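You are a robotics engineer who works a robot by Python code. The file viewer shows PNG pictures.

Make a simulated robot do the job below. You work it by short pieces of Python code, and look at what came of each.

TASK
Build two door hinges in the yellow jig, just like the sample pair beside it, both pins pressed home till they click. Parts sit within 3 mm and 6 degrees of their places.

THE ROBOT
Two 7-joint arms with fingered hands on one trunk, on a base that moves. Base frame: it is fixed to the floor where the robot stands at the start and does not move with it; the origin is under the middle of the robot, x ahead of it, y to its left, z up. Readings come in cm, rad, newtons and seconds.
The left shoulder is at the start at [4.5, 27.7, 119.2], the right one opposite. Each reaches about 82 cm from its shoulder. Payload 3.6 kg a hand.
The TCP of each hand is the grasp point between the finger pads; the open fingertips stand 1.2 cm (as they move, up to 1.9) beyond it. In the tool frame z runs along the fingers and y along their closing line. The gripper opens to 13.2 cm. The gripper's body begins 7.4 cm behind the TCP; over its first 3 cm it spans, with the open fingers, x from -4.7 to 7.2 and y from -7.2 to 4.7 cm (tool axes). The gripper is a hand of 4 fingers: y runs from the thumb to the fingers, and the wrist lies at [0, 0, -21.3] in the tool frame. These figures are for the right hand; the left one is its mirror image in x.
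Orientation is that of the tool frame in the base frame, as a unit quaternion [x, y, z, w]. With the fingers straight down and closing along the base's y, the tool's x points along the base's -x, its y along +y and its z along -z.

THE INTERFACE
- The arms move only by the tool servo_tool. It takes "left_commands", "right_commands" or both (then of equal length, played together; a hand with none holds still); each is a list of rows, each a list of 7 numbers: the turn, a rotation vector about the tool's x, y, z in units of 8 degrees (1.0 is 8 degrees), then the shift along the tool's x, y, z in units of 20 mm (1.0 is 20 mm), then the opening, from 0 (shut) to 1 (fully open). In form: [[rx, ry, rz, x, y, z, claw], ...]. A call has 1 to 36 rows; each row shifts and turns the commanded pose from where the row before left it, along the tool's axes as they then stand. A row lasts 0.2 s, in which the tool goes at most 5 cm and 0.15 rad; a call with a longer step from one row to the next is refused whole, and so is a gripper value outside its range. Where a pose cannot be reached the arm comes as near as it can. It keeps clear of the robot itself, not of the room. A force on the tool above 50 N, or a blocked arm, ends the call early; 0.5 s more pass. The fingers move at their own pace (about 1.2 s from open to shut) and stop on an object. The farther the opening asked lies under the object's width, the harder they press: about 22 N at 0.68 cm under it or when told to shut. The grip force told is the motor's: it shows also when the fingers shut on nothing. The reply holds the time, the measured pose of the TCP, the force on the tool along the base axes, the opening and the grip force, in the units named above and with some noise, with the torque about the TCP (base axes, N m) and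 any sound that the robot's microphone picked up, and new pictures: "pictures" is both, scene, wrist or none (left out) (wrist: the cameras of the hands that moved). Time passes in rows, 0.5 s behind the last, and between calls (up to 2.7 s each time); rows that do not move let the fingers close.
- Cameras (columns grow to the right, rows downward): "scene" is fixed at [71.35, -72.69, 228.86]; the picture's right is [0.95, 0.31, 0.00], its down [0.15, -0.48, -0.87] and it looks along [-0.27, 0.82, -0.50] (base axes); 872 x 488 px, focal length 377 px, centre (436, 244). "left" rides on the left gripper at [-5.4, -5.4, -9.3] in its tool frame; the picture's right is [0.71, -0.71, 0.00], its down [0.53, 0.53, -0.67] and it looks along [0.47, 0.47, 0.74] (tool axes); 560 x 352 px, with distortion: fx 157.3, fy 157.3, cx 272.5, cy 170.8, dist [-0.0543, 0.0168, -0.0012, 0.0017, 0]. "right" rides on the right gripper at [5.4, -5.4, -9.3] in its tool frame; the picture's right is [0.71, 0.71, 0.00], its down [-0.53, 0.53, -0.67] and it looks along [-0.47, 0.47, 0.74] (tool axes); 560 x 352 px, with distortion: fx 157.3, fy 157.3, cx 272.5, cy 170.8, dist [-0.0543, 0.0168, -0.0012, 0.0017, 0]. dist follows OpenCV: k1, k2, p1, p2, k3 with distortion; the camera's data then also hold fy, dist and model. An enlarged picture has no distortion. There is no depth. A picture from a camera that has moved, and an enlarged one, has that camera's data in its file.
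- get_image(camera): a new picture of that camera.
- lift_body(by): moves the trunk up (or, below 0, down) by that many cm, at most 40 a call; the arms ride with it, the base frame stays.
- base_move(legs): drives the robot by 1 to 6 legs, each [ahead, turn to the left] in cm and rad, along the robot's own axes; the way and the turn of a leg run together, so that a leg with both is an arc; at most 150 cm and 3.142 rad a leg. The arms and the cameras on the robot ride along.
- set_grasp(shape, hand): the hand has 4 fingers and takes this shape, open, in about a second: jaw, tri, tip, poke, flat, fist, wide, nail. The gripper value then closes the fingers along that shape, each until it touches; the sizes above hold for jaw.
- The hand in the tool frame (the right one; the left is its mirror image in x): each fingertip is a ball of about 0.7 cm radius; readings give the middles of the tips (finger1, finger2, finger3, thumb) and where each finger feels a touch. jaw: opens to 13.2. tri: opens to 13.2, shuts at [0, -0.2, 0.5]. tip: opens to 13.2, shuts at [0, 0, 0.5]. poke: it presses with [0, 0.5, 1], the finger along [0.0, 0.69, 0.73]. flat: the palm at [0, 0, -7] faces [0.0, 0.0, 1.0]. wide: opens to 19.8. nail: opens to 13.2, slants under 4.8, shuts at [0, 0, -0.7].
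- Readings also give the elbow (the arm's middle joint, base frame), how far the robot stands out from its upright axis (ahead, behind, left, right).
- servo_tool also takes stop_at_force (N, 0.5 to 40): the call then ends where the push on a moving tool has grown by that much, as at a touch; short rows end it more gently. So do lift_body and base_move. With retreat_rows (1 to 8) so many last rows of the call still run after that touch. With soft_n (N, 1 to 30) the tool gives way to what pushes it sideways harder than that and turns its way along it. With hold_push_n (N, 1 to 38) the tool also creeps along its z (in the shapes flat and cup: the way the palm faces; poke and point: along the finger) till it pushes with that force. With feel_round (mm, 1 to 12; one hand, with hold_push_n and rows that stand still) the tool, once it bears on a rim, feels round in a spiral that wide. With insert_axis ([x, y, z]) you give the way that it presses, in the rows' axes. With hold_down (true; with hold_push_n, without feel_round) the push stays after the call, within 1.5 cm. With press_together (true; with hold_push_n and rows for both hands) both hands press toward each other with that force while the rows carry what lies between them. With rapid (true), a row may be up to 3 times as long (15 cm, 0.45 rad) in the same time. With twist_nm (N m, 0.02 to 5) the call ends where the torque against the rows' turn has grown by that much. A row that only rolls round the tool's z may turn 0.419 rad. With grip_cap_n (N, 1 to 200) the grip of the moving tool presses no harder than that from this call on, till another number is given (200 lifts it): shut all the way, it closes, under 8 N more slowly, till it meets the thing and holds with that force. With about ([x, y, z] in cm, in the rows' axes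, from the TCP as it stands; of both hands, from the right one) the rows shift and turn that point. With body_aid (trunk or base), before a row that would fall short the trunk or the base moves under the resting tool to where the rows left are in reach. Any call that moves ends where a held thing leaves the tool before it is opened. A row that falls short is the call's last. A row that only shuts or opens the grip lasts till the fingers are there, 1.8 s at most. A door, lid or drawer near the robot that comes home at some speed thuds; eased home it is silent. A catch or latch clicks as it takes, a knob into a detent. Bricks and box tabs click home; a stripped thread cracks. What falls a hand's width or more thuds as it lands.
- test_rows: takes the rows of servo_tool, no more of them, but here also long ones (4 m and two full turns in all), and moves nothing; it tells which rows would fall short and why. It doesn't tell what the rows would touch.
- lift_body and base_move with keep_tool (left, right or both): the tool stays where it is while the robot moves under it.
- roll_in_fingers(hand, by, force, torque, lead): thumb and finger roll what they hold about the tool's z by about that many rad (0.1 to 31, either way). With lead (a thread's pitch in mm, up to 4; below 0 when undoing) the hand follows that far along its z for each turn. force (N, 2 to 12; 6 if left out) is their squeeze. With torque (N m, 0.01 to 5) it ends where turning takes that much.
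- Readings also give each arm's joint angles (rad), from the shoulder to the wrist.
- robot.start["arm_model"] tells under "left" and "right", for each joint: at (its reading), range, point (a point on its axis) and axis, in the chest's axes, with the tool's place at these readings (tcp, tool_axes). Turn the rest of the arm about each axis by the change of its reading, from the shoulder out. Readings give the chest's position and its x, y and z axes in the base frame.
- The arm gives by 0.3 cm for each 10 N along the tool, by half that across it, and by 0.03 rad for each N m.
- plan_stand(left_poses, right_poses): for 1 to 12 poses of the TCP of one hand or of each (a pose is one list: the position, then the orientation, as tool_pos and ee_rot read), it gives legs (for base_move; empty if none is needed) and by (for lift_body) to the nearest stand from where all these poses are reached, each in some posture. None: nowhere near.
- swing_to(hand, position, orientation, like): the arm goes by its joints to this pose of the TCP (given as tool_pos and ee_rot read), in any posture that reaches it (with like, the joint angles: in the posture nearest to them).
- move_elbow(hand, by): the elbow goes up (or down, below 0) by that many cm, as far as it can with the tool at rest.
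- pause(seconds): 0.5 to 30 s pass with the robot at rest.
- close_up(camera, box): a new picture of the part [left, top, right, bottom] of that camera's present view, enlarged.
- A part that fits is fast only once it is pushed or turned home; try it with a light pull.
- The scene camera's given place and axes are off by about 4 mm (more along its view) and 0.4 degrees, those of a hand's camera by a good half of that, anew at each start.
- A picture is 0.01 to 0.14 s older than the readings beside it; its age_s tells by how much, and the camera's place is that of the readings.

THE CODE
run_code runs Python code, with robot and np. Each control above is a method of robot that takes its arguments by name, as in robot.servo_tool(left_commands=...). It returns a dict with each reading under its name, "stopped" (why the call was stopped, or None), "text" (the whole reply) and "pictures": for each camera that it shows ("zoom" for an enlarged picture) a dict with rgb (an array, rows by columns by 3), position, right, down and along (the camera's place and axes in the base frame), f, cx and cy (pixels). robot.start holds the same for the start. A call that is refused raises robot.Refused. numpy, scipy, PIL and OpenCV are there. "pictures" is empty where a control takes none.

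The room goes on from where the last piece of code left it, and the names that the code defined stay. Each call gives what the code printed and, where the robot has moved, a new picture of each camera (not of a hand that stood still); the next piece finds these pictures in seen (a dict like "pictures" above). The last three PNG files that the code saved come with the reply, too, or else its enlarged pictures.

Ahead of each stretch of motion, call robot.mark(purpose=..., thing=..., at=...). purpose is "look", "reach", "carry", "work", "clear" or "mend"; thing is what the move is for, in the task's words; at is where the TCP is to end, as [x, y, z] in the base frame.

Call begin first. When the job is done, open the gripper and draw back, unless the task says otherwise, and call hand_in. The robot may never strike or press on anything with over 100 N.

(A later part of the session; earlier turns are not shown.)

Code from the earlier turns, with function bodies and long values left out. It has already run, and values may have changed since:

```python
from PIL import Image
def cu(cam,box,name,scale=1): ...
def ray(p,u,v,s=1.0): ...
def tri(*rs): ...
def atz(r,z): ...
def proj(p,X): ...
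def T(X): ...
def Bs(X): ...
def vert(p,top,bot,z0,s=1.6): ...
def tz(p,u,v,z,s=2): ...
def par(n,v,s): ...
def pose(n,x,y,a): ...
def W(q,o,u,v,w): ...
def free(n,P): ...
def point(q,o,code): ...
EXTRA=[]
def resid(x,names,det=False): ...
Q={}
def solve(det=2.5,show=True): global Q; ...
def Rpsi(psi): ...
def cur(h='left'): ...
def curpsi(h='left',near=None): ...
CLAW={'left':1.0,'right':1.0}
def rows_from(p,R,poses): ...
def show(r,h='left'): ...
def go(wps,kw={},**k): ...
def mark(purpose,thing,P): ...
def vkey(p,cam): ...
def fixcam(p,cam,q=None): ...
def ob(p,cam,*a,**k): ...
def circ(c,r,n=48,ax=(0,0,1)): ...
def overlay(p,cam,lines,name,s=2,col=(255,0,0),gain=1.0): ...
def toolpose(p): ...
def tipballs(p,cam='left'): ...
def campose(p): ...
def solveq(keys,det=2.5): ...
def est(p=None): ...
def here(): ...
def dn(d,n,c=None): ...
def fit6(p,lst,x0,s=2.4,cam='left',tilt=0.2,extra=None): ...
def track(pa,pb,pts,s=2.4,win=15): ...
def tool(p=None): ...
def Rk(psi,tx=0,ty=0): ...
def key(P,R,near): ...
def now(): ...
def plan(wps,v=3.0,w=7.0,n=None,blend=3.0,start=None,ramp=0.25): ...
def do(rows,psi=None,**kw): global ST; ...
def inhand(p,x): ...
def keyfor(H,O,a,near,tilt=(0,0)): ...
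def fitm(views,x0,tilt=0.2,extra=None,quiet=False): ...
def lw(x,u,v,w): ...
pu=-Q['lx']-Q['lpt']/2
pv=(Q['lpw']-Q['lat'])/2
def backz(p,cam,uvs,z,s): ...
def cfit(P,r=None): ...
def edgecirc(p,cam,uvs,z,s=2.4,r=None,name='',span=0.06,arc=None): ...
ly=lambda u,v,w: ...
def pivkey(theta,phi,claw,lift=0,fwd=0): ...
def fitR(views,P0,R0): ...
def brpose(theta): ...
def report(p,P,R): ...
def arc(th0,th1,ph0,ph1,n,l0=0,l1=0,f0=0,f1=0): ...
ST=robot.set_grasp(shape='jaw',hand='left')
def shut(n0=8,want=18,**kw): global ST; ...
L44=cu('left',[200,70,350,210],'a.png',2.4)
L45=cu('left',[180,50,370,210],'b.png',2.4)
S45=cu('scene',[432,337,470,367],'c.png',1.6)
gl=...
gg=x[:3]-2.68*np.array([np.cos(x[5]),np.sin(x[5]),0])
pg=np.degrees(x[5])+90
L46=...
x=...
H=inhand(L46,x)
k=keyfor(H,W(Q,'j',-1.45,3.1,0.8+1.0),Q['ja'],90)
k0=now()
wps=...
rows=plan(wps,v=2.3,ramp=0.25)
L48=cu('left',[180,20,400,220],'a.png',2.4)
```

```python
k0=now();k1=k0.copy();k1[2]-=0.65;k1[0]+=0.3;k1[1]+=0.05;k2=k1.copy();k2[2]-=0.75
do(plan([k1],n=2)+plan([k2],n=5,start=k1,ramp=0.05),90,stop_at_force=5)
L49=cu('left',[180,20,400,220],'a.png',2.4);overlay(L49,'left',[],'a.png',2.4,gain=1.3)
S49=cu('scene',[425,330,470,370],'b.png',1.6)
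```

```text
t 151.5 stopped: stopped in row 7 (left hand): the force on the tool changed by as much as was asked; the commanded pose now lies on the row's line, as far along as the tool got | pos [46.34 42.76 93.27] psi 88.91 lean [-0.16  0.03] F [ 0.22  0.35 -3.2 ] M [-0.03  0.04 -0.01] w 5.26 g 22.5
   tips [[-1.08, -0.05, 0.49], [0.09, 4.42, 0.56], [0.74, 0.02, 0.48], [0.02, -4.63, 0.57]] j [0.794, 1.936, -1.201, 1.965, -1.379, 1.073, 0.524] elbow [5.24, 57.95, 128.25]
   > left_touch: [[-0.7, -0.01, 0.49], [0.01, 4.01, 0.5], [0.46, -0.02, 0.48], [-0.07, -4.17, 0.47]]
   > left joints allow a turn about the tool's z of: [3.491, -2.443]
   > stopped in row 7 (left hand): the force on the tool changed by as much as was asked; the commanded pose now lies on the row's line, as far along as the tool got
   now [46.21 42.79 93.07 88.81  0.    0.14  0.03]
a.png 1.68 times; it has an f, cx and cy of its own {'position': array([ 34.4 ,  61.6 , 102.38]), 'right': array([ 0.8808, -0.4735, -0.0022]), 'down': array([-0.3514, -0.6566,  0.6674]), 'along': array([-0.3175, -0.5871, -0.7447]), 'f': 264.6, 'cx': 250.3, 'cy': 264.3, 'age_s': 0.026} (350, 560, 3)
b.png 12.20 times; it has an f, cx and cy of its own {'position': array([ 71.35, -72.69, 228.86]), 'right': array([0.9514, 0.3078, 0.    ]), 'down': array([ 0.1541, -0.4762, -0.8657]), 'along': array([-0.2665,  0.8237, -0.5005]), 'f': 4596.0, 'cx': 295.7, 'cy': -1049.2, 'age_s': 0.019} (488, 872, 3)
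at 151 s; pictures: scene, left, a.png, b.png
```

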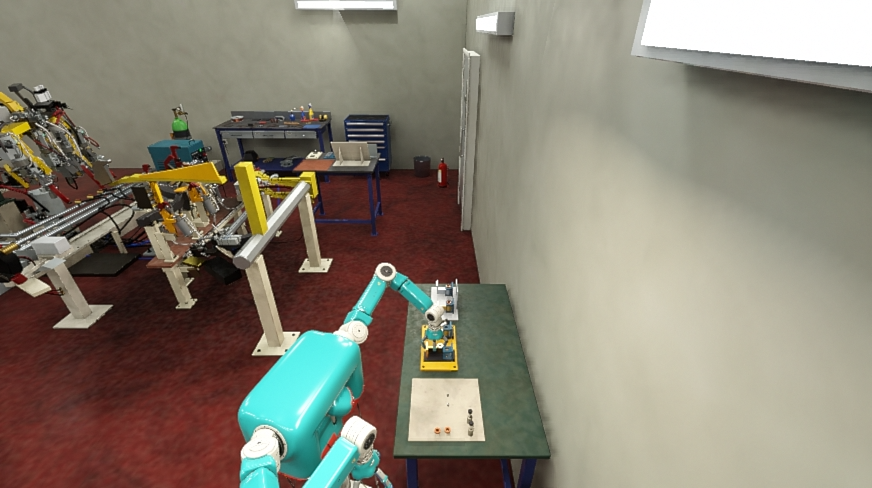

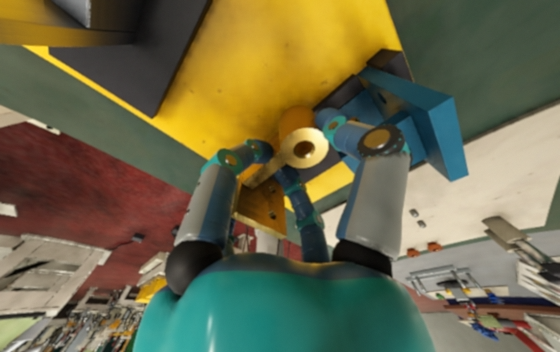

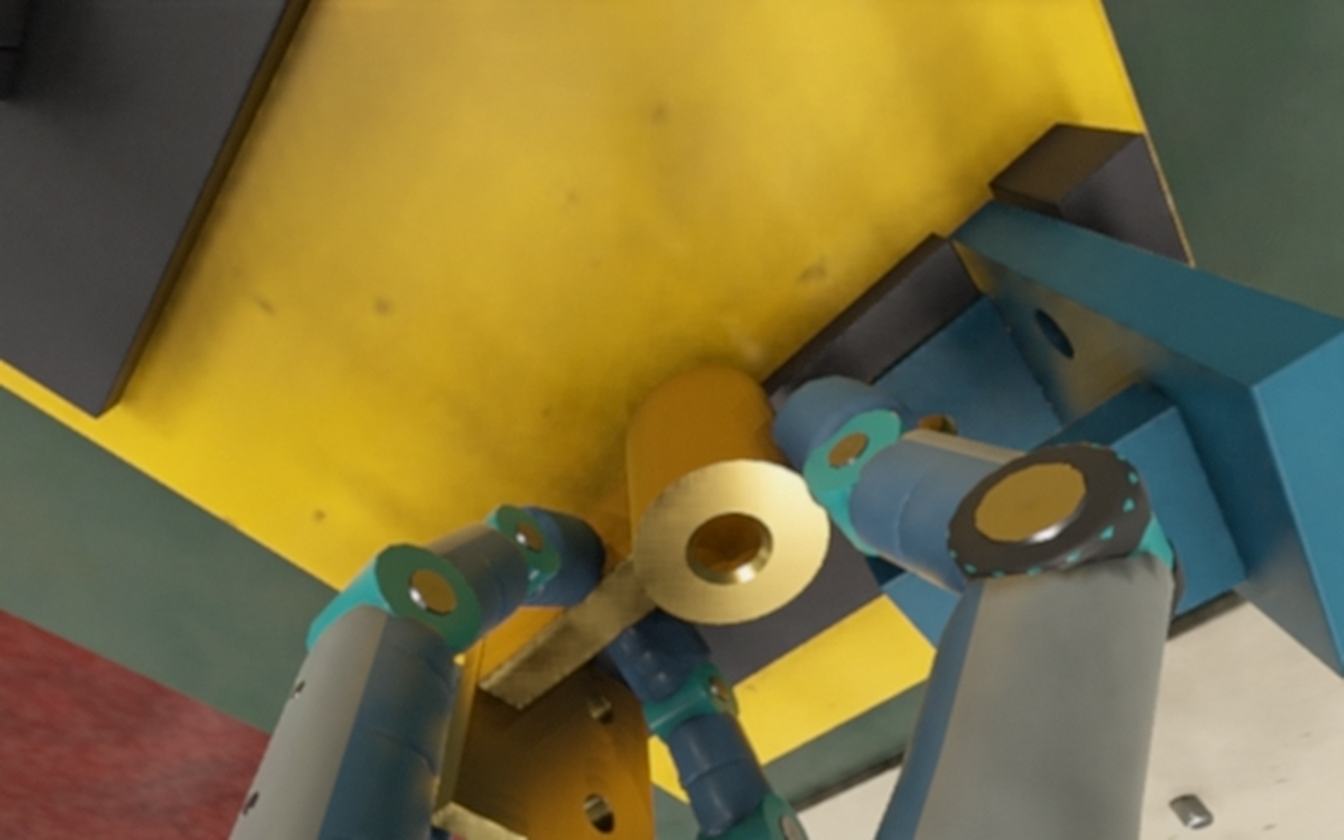

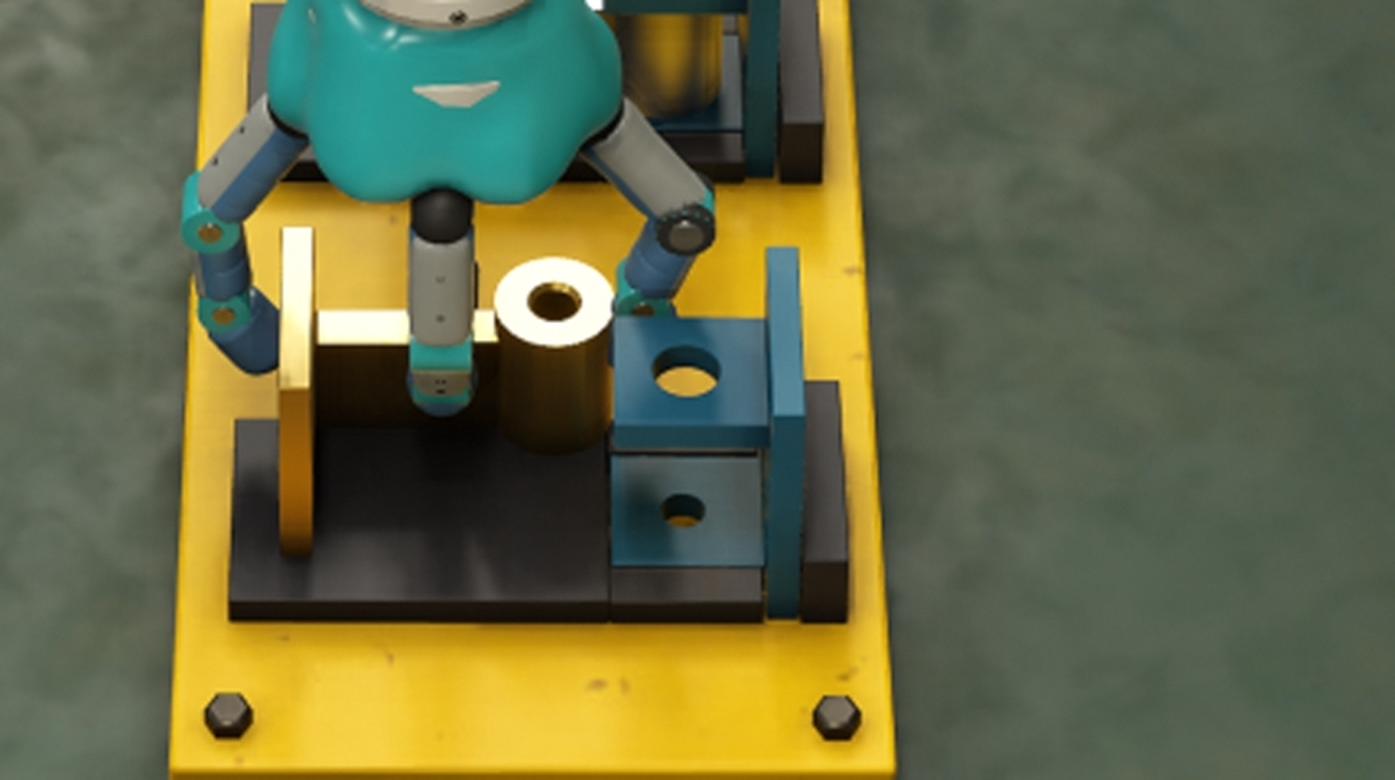

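```python
x=fitm([(L49,'left',2.4,2,[('0,0,lbh',729,548),('-lx,lat,lah',479,685),('-lx,-lat,lah',521,709),('-lx,lat,lph',453,801),('-lx-lpt,lat,lph',432,818)]),
        (S49,'scene',1.6,2,[('0,0,lbh',555,301),('-lx,lat,lph',313,228),('-lx-lpt,lat,lph',282,228),('-lx,-lpw,lph',310,388),('-lx-lpt,-lpw,lph',279,388),('-lx,-lpw,0',312,553),('-lx-lpt,-lpw,0',281,553)])],[49,42.8,90.2,0],tilt=0.01)
gp=lw(x,pu,-pv,5.4);pa=np.degrees(x[5])+90;print(gp,pa)
k0=now();mark('reach','gold leaf (its plate)',gp)
CLAW['left']=0.65;k0[4]=0.65
rows=[[0,0,0,0,0,0,0.65],[0,0,0,0,0,0,0.65]]+plan([(k0[0],k0[1],98.0,k0[3],0.65),(gp[0],gp[1],98.0,pa,0.5),(*gp,pa,0.48)],v=1.6,blend=1.0,start=k0)
do(rows,90)
L50=cu('left',[190,0,460,220],'a.png',2.4);overlay(L50,'left',[],'a.png',2.4,gain=1.3)
```

```text
origin [49.028 42.934 90.223] rx,ry,yaw [-0.23  0.01 -0.07] sd [0.02 0.03 0.03] [0.35 0.26 0.25] 
  res [ 1.3 -0.6 -1.1 -0.5 -1.5 -0.3 -0.5  1.4 -1.7  1.1  0.1  0.7 -0.1  0.3  0.9  0.4  0.  -0.3  0.7 -0.3 -0.1  1.8  0.8  1.8 -0.4  0. ]
[42.6223507  40.81982893 95.59170292] 89.9259791904278
t 155.1 stopped: None | pos [42.7  40.82 95.76] psi 89.80 lean [-0.39  0.14] F [-0.5  -0.26 -0.4 ] M [ 0.01  0.02 -0.02] w 6.29 g 0.1
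   tips [[-3.83, 0.04, 0.48], [0.0, 3.82, 0.47], [3.77, -0.02, 0.52], [0.0, -3.83, 0.46]] j [0.794, 2.046, -1.162, 2.136, -1.358, 1.08, 0.62] elbow [2.68, 57.17, 130.38]
   > left joints allow a turn about the tool's z of: [3.491, -2.269]
   now [42.63 40.75 95.7  89.84  0.48  0.06  0.41]
a.png 1.52 times; it has an f, cx and cy of its own {'position': array([ 31.56,  58.66, 104.97]), 'right': array([ 0.8892, -0.4576, -0.0057]), 'down': array([-0.3356, -0.6606,  0.6716]), 'along': array([-0.3111, -0.5953, -0.7409]), 'f': 239.5, 'cx': 197.4, 'cy': 271.2, 'age_s': 0.027} (350, 560, 3)
at 155 s; pictures: scene, left, a.png
```

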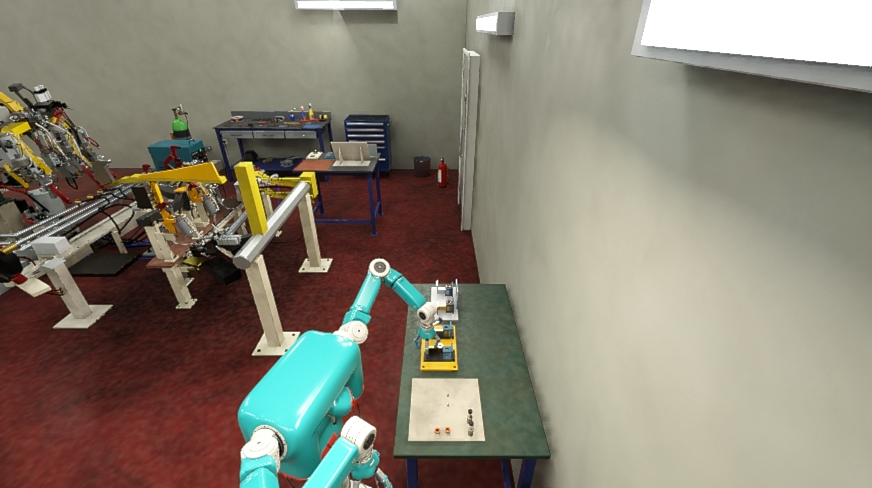

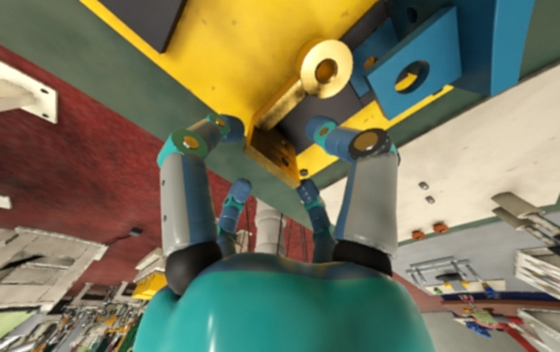

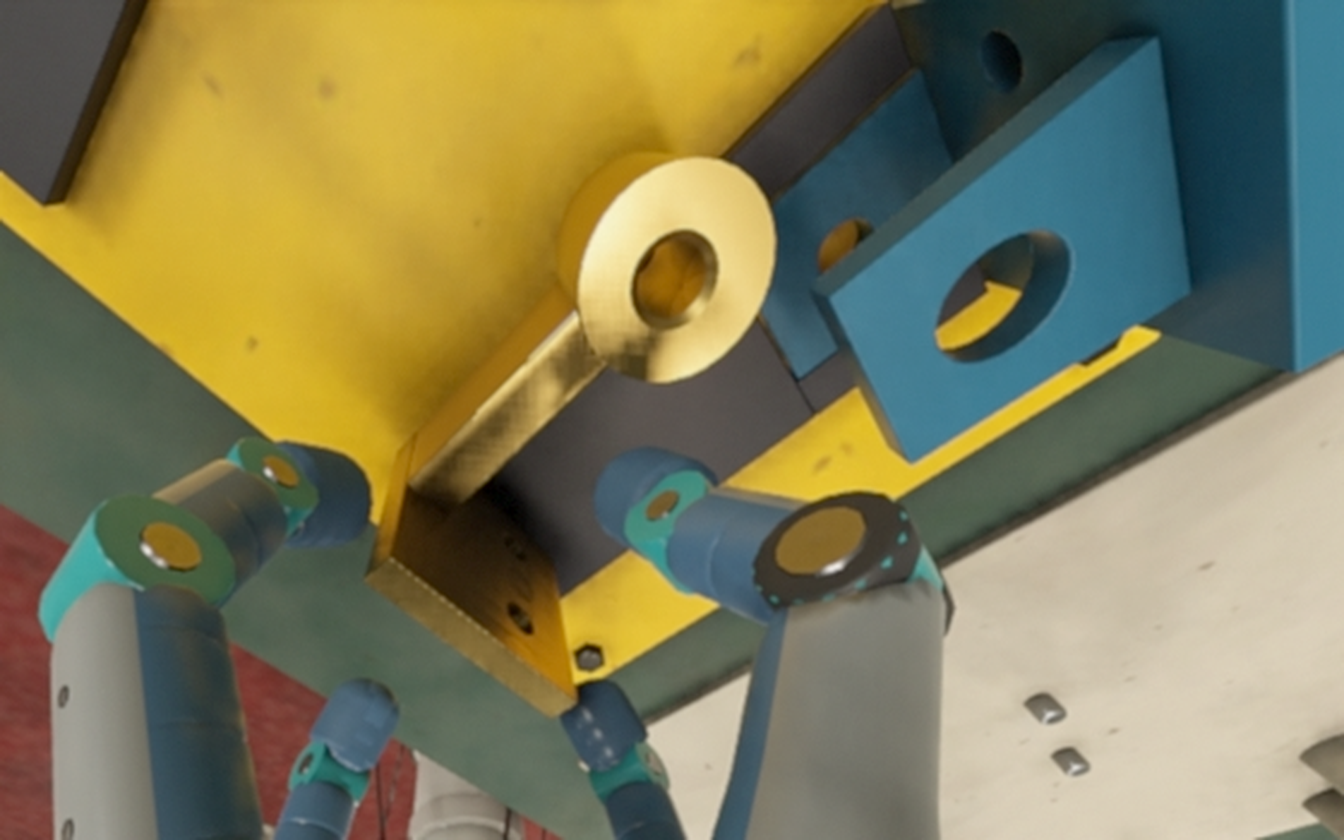

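```python
ze=Q['zj']+Q['eh']
h1=edgecirc(L50,'left',[(935,325),(965,268),(1038,229),(1072,270),(1040,322),(975,362)],ze,name='hole top')
b1=edgecirc(L50,'left',[(700,156),(776,240),(750,325),(665,382),(578,290),(612,203)],94.0,name='barrel')
d=h1[:2]-b1[:2];print(d)
mark('work','gold leaf (slide into the bracket)',(42.63+d[0],40.8+d[1],95.6))
ok=shut(12)
if ok:
    k0=now();k1=k0.copy();k1[:2]+=[0.5,d[1]];k2=k0.copy();k2[:2]+=d+[0.03,0];k1[3]-=0.2;k2[3]-=0.3
    do(plan([k1,k2],v=0.5,blend=1.8),90,stop_at_force=9)
    L51=cu('left',[265,20,385,130],'a.png',2.4);overlay(L51,'left',[],'a.png',2.4,gain=1.4)
    S51=cu('scene',[432,337,470,367],'b.png',1.6)
```

```text
hole top picks [52.128 39.541  0.848] 0.011 edges [52.122 39.518  0.833] 0.006 29 / 30
barrel picks [48.961 42.805  1.524] 0.001 edges [48.956 42.801  1.516] 0.005 30 / 30
[ 3.16607154 -3.28282967]
t 159.8 stopped: None | pos [42.66 40.77 95.66] psi 89.80 lean [-0.39  0.14] F [1.07 0.07 0.4 ] M [-0.01  0.   -0.02] w 1.8 g 21.9
   tips [[-2.95, -0.02, 0.44], [0.05, 0.75, 0.58], [3.12, -0.04, 0.43], [0.02, -0.68, 0.42]] j [0.794, 2.044, -1.164, 2.136, -1.36, 1.079, 0.62] elbow [2.68, 57.17, 130.38]
   > left_mean force: [0.29, 0.02, 0.08]
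   > left_touch: [[-2.74, 0.0, 0.54], [-0.02, 0.46, 0.46], [2.74, 0.05, 0.38], [0.01, -0.36, 0.46]]
   > right_mean force: [-0.09, 0.04, 0.07]
   > left joints allow a turn about the tool's z of: [3.491, -2.269]
t 163.3 stopped: None | pos [45.77 37.55 95.8 ] psi 89.80 lean [-0.45  0.24] F [-0.98  0.21  0.7 ] M [-0.01  0.    0.03] w 1.81 g 22.1
   tips [[-2.95, -0.02, 0.44], [-0.02, 0.91, 0.47], [3.12, -0.04, 0.43], [0.02, -0.68, 0.42]] j [0.831, 1.892, -1.089, 2.072, -1.407, 1.196, 0.726] elbow [6.42, 57.83, 127.23]
   > left_touch: [[-2.77, -0.1, 0.5], [-0.04, 0.53, 0.56], [2.65, 0.06, 0.39], [-0.04, -0.36, 0.5]]
   > left joints allow a turn about the tool's z of: [3.665, -2.269]
   now [45.74 37.63 95.65 89.83  0.    0.29  0.49]
a.png 3.02 times; it has an f, cx and cy of its own {'position': array([ 35.5 ,  56.61, 104.93]), 'right': array([ 0.8891, -0.4577, -0.0097]), 'down': array([-0.334 , -0.6628,  0.6702]), 'along': array([-0.3132, -0.5926, -0.7421]), 'f': 475.5, 'cx': 115.7, 'cy': 473.5, 'age_s': 0.045} (350, 560, 3)
b.png 16.00 times; it has an f, cx and cy of its own {'position': array([ 71.35, -72.69, 228.86]), 'right': array([0.9514, 0.3078, 0.    ]), 'down': array([ 0.1541, -0.4762, -0.8657]), 'along': array([-0.2665,  0.8237, -0.5005]), 'f': 6027.5, 'cx': 196.0, 'cy': -1484.0, 'age_s': 0.039} (488, 872, 3)
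at 163 s; pictures: scene, left, a.png, b.png
```

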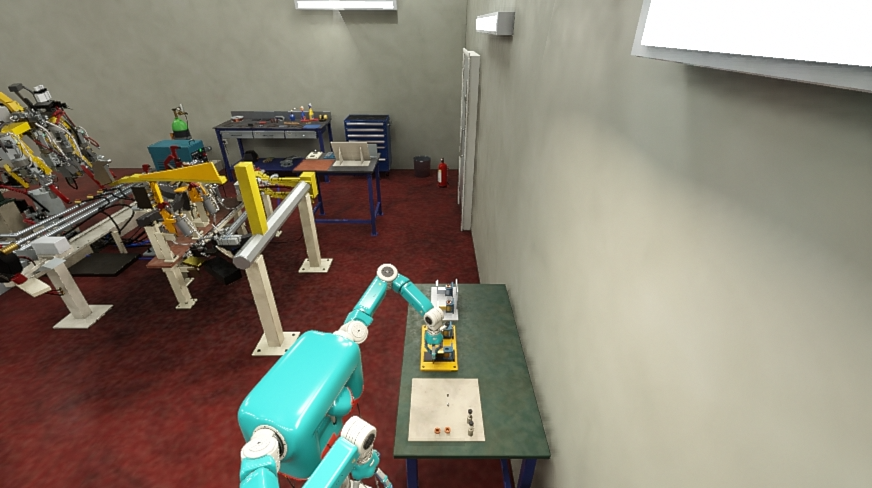

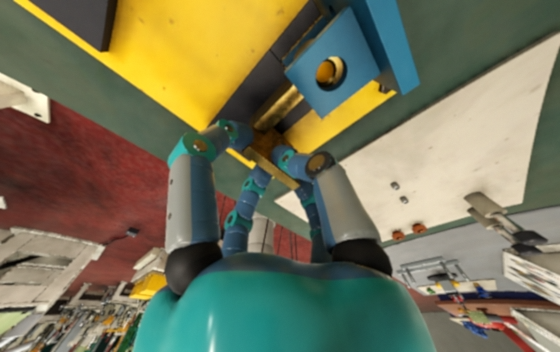

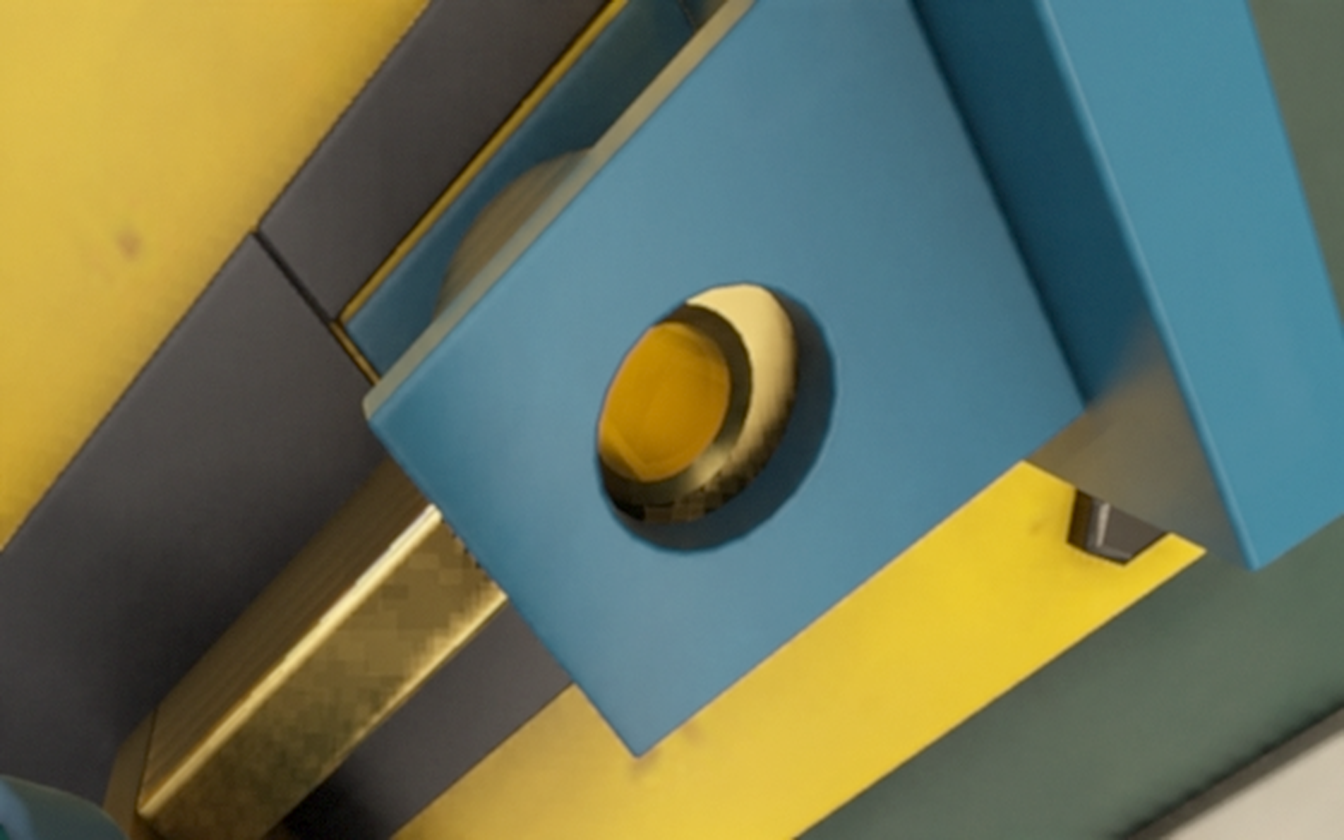

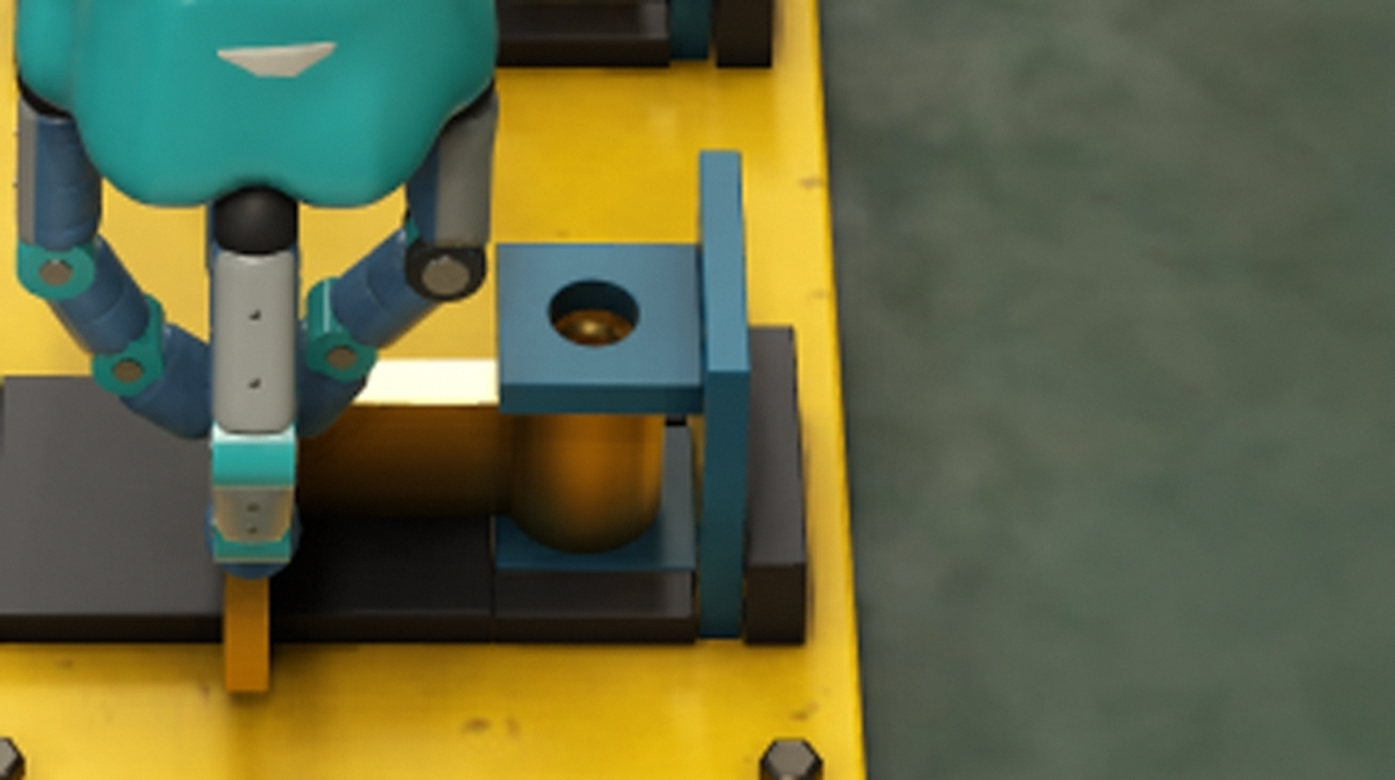

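```python
h1=edgecirc(L51,'left',[(835,380),(750,282),(690,551),(597,440),(805,480),(640,335),(805,305),(610,502),(755,530)],ze,name='hole top')
b1=edgecirc(L51,'left',[(751,380),(738,333),(695,303),(738,425),(650,500)],94.0,name='chamfer')
b2=edgecirc(L51,'left',[(730,385),(712,340),(670,321),(700,455),(650,482),(612,465)],93.88,name='bore')
print(backz(L51,'left',[(138,810),(438,508),(505,600)],90.25+2.88,2.4))
d=h1[:2]-(b1[:2]+b2[:2])/2;print(d)
k0=now();k1=k0.copy();k1[:2]+=d
do(plan([k1],n=2),90)
L52=cu('left',[265,20,385,130],'a.png',2.4);overlay(L52,'left',[],'a.png',2.4,gain=1.4)
```

```text
hole top picks [52.095 39.708  0.845] 0.005 edges [52.084 39.695  0.844] 0.007 44 / 45
chamfer picks [51.969 39.779  0.677] 0.007 edges [51.968 39.742  0.686] 0.002 24 / 25
bore picks [51.976 39.753  0.542] 0.009 edges [51.968 39.753  0.539] 0.005 28 / 30
[[45.95948386 40.28054467 93.13      ]
 [50.16223572 40.25530277 93.13      ]
 [50.10571587 39.18947081 93.13      ]]
[ 0.11640994 -0.05306497]
t 164.0 stopped: None | pos [46.02 37.54 95.71] psi 89.80 lean [-0.39  0.14] F [-1.61 -0.74 -0.1 ] M [0.02 0.03 0.02] w 1.81 g 22.2
   tips [[-3.01, -0.01, 0.41], [-0.02, 0.91, 0.47], [3.12, -0.04, 0.43], [0.02, -0.68, 0.42]] j [0.833, 1.888, -1.087, 2.066, -1.407, 1.199, 0.724] elbow [6.47, 57.92, 127.37]
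   > left_touch: [[-2.71, -0.04, 0.45], [-0.04, 0.48, 0.4], [2.74, -0.01, 0.5], [0.04, -0.3, 0.47]]
   > left joints allow a turn about the tool's z of: [3.665, -2.269]
   now [45.92 37.51 95.73 89.82  0.    0.08  0.53]
a.png 3.02 times; it has an f, cx and cy of its own {'position': array([ 35.71,  56.59, 104.99]), 'right': array([ 0.8889, -0.458 , -0.0075]), 'down': array([-0.3345, -0.6602,  0.6725]), 'along': array([-0.3129, -0.5953, -0.7401]), 'f': 475.5, 'cx': 115.7, 'cy': 473.5, 'age_s': 0.026} (350, 560, 3)
at 164 s; pictures: scene, a.png
```

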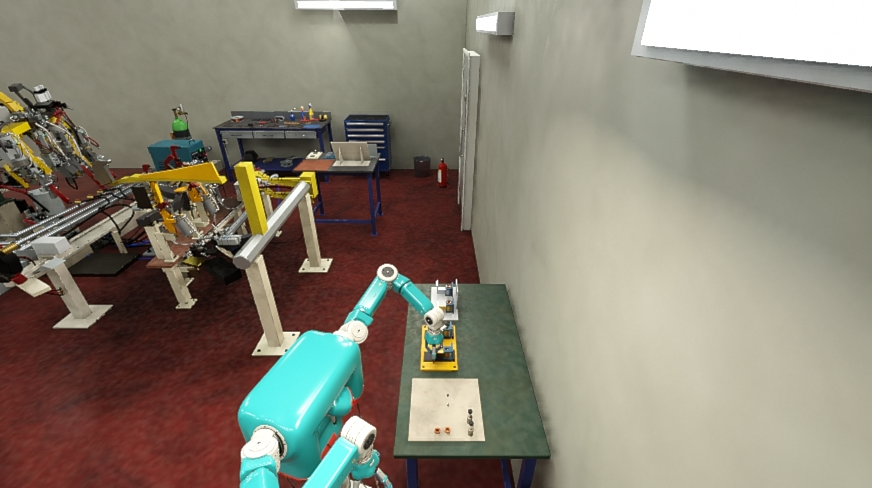

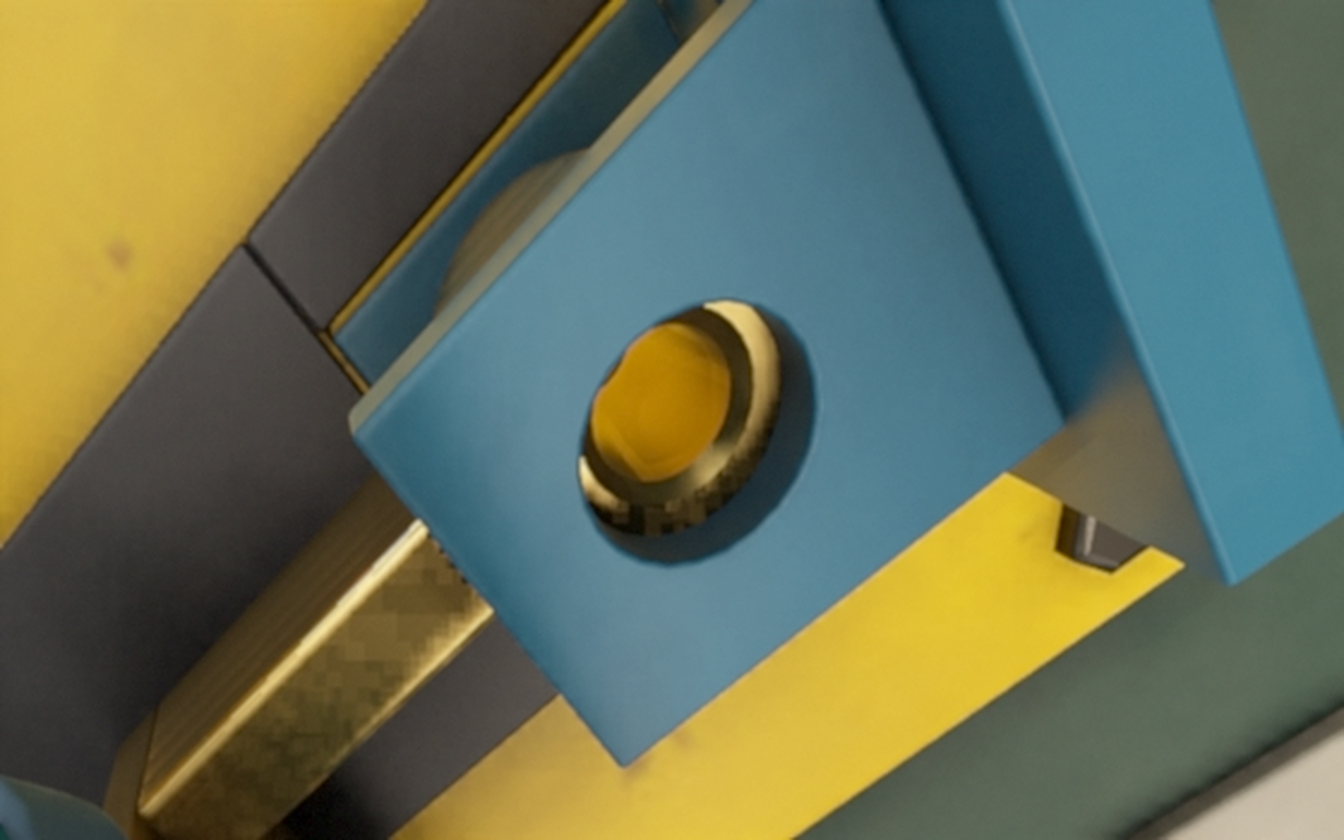

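```python
h1=edgecirc(L52,'left',[(817,395),(730,297),(672,564),(578,460),(787,495),(620,352),(787,320),(592,520),(737,545)],ze,name='hole top')
b1=edgecirc(L52,'left',[(751,380),(738,333),(700,305),(738,425),(650,503),(590,470)],94.0,name='chamfer')
print('offset',b1[:2]-h1[:2])
assert np.linalg.norm(b1[:2]-h1[:2])<0.07
k0=now();mark('clear','gold leaf',(k0[0],k0[1],98.5));k0[4]=0.43
do([[0,0,0,0,0,0,0.43]]+dn(0,1,0.43)+plan([(k0[0],k0[1],98.3,k0[3],0.43)],n=3,start=k0),90)
L53=cu('left',[265,20,385,130],'a.png',2.4);overlay(L53,'left',[],'a.png',2.4,gain=1.4)
u2=np.array([Q['u2_x'],Q['u2_y'],Q['u2_z']]);mark('reach','bush (first)',u2+[0,0,0.2])
k0=now()
go([(k0[0]+0.3,k0[1]-3,100,95,0.5),(u2[0]-0.5,u2[1]+4,99.5,140,0.9),(u2[0],u2[1],96.5,145,1.0)],v=3.2)
ST=robot.set_grasp(shape='tip',hand='left');CLAW['left']=1.0;show(ST)
L54=cu('left',[220,60,330,160],'b.png',2.4);overlay(L54,'left',[],'b.png',2.4,gain=1.2)
```

```text
hole top picks [52.143 39.575  0.862] 0.003 edges [52.134 39.56   0.851] 0.007 43 / 45
chamfer picks [52.162 39.615  0.68 ] 0.01 edges [52.165 39.584  0.687] 0.004 29 / 30
offset [0.03089722 0.02454202]
t 166.3 stopped: None | pos [45.95 37.39 98.31] psi 89.80 lean [ 0.52 -0.33] F [ 0.1  -0.03  0.  ] M [0.02 0.   0.04] w 5.76 g 0.1
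   tips [[-3.54, -0.04, 0.46], [0.02, 3.46, 0.51], [3.53, -0.04, 0.45], [-0.06, -3.5, 0.57]] j [0.859, 1.932, -1.052, 2.08, -1.358, 1.229, 0.709] elbow [5.57, 57.5, 128.33]
   > left joints allow a turn about the tool's z of: [3.665, -2.269]
   now [45.97 37.29 98.25 89.97  0.43 -0.34 -0.49]
a.png 3.02 times; it has an f, cx and cy of its own {'position': array([ 35.63,  56.42, 107.56]), 'right': array([ 0.8901, -0.4556,  0.0103]), 'down': array([-0.3456, -0.6602,  0.6669]), 'along': array([-0.2971, -0.5972, -0.745 ]), 'f': 475.5, 'cx': 115.7, 'cy': 473.5, 'age_s': 0.026} (350, 560, 3)
t 169.8 stopped: None | pos [51.14  1.49 96.32] psi 144.82 lean [-0.36  0.31] F [ 0.1  -0.66 -0.4 ] M [-0.01 -0.01 -0.01] w 13.18 g 0.1
   tips [[-7.31, 0.04, 0.45], [-0.06, 7.27, 0.5], [7.25, 0.0, 0.45], [-0.07, -7.35, 0.47]] j [1.328, 0.792, -1.148, 1.644, -1.644, 1.616, 2.368] elbow [32.49, 41.59, 116.99]
   > left joints allow a turn about the tool's z of: [5.236, -0.698]
   now [ 51.2    1.61  96.36 144.78   1.     0.39   0.39]
t 170.7 stopped: None | pos [51.12  1.48 96.32] psi 144.71 lean [-0.36  0.31] F [-0.29  0.41  0.  ] M [0. 0. 0.] w 13.18 g 0.1
   tips [[-9.58, -0.01, -0.82], [-0.06, 7.27, 0.5], [9.42, 0.07, -0.95], [-0.07, -7.35, 0.47]] j [1.328, 0.794, -1.148, 1.646, -1.644, 1.616, 2.367] elbow [32.49, 41.59, 116.99]
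b.png 3.40 times; it has an f, cx and cy of its own {'position': array([ 44.75,  23.97, 105.72]), 'right': array([ 0.8862,  0.4635, -0.005 ]), 'down': array([ 0.3498, -0.6616,  0.6632]), 'along': array([ 0.3041, -0.5895, -0.7484]), 'f': 534.5, 'cx': 271.9, 'cy': 386.5, 'age_s': 0.044} (350, 560, 3)
at 171 s; pictures: scene, left, a.png, b.png
```

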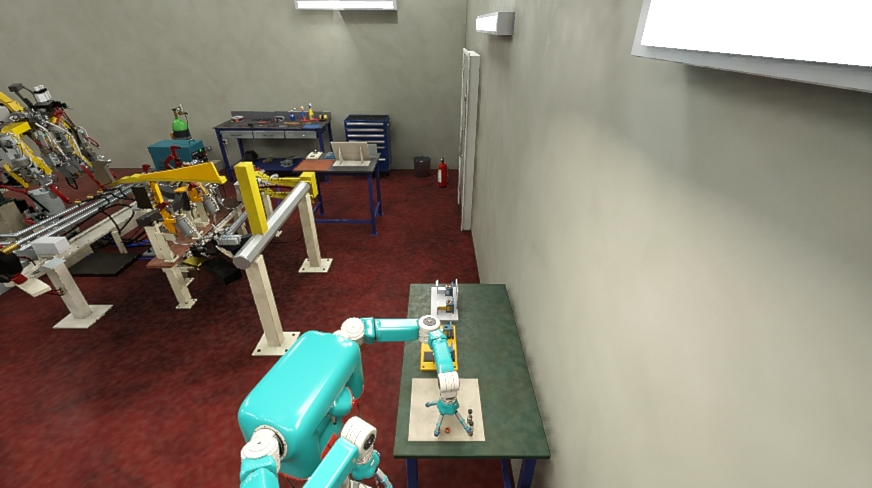

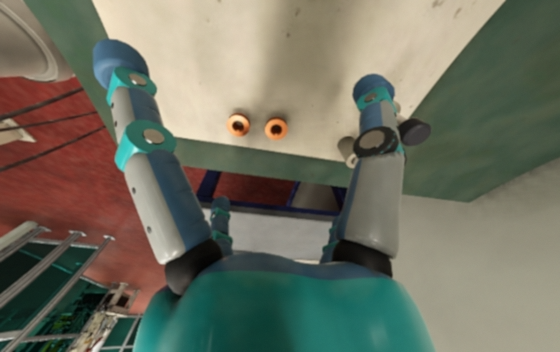

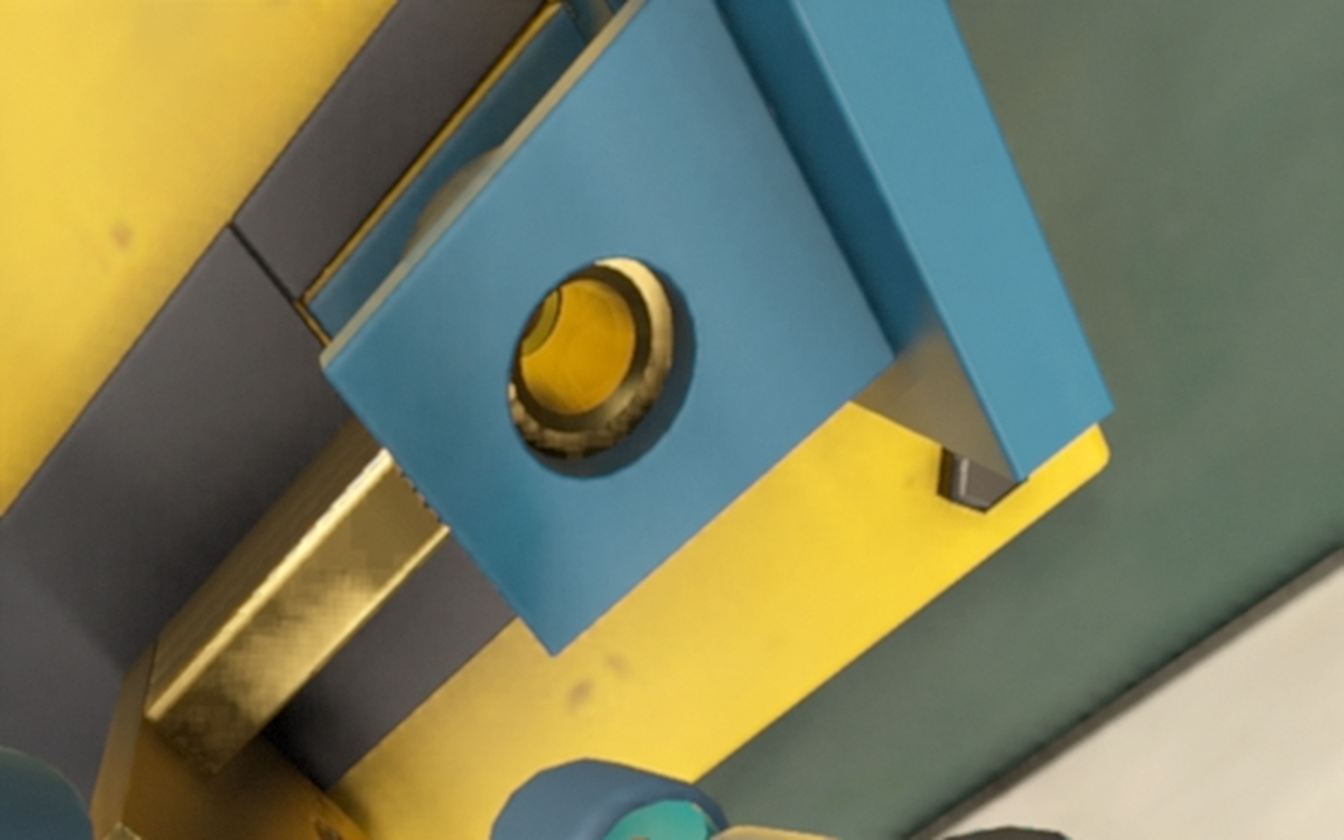

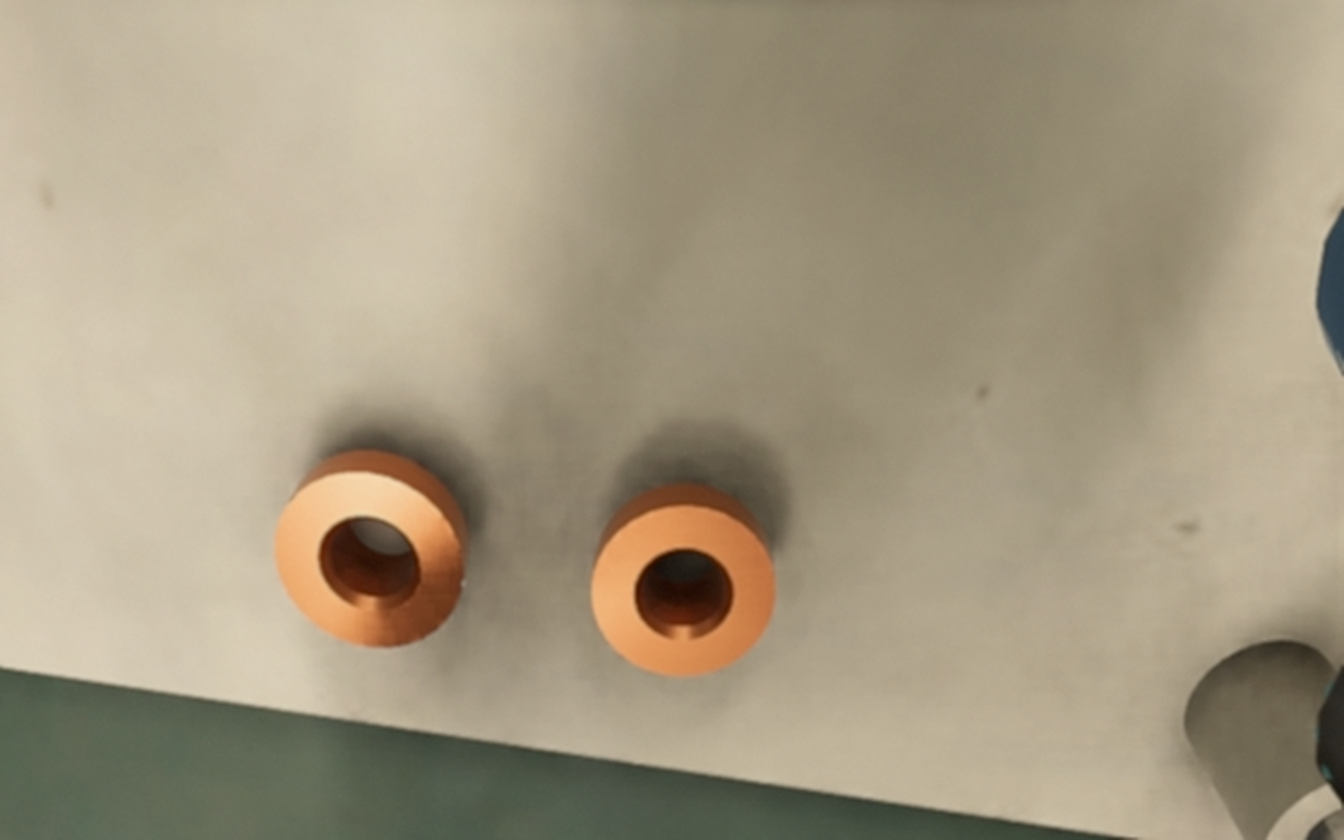

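```python
ob(L54,'left',2.4,None,[('u1',370,563),('u2',684,594)])
ob(L46,'left',2.4,None,[('u2',66,801)],3)
solveq(['u','z'])
zu=Q['u2_z']
c2=edgecirc(L54,'left',[(591,592),(684,505),(776,592),(684,677),(618,532),(750,532),(618,653),(750,653)],zu,name='u2 top')
c1=edgecirc(L54,'left',[(276,550),(362,471),(463,568),(380,647),(300,492),(432,497),(310,618),(440,625)],zu,name='u1 top')
edgecirc(L54,'left',[(635,594),(684,548),(733,594),(684,639)],zu,name='u2 chamfer')
for dz in (0.5,0.6,0.7,0.8): print(dz,np.linalg.norm(backz(L54,'left',[(684,482),(640,493),(728,493)],zu-dz,2.4)[:,:2]-c2[:2],axis=1))
# stem from the low view
for dz in (0.6,0.7,): print('low view flange',dz,np.linalg.norm(backz(L46,'left',[(70,741),(35,750),(110,755)],zu-dz,2.4)[:,:2]-[Q['u2_x'],Q['u2_y']],axis=1))
print('stem',np.linalg.norm(backz(L46,'left',[(85,734),(115,742)],Q['zt'],2.4)[:,:2]-[Q['u2_x'],Q['u2_y']],axis=1))
Image.fromarray(L46['rgb'][280:350,0:90]).resize((1260,980),Image.LANCZOS).save('a.png')
S54=cu('scene',[430,420,460,440],'b.png',1.6)
```

```text
left b2 eb,ew,eh [2.1 2.2]
   left b2 eb,pw,ph [-2.2 -1.3]
   left j 0,sp-railin,padh [-1.8  2.4]
   left g -lx,-lpw,0 [-0.1  3. ]
zt=88.725 zj=89.505 u1_x=47.281 u1_y=1.149 u1_z=90.097 u2_x=51.316 u2_y=1.441 u2_z=90.138
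u2 top picks [51.33   1.415  1.207] 0.008 edges [51.326  1.426  1.2  ] 0.003 40 / 40
u1 top picks [47.298  1.178  1.193] 0.013 edges [47.29   1.16   1.196] 0.005 40 / 40
u2 chamfer picks [51.333  1.432  0.64 ] 0.003 edges [51.334  1.421  0.645] 0.003 19 / 20
0.5 [1.29638831 1.28257449 1.28130083]
0.6 [1.25522718 1.24555567 1.24607076]
0.7 [1.21406916 1.20886831 1.21130185]
0.8 [1.17291455 1.17254354 1.17703498]
low view flange 0.6 [1.56027808 1.20821537 1.51702107]
low view flange 0.7 [1.3937296  1.14102906 1.34081534]
stem [0.65232685 0.71214504]
b.png 16.00 times; it has an f, cx and cy of its own {'position': array([ 71.35, -72.69, 228.86]), 'right': array([0.9514, 0.3078, 0.    ]), 'down': array([ 0.1541, -0.4762, -0.8657]), 'along': array([-0.2665,  0.8237, -0.5005]), 'f': 6027.5, 'cx': 292.0, 'cy': -2732.0, 'age_s': 0.037} (488, 872, 3)
at 171 s; pictures: a.png, b.png
```

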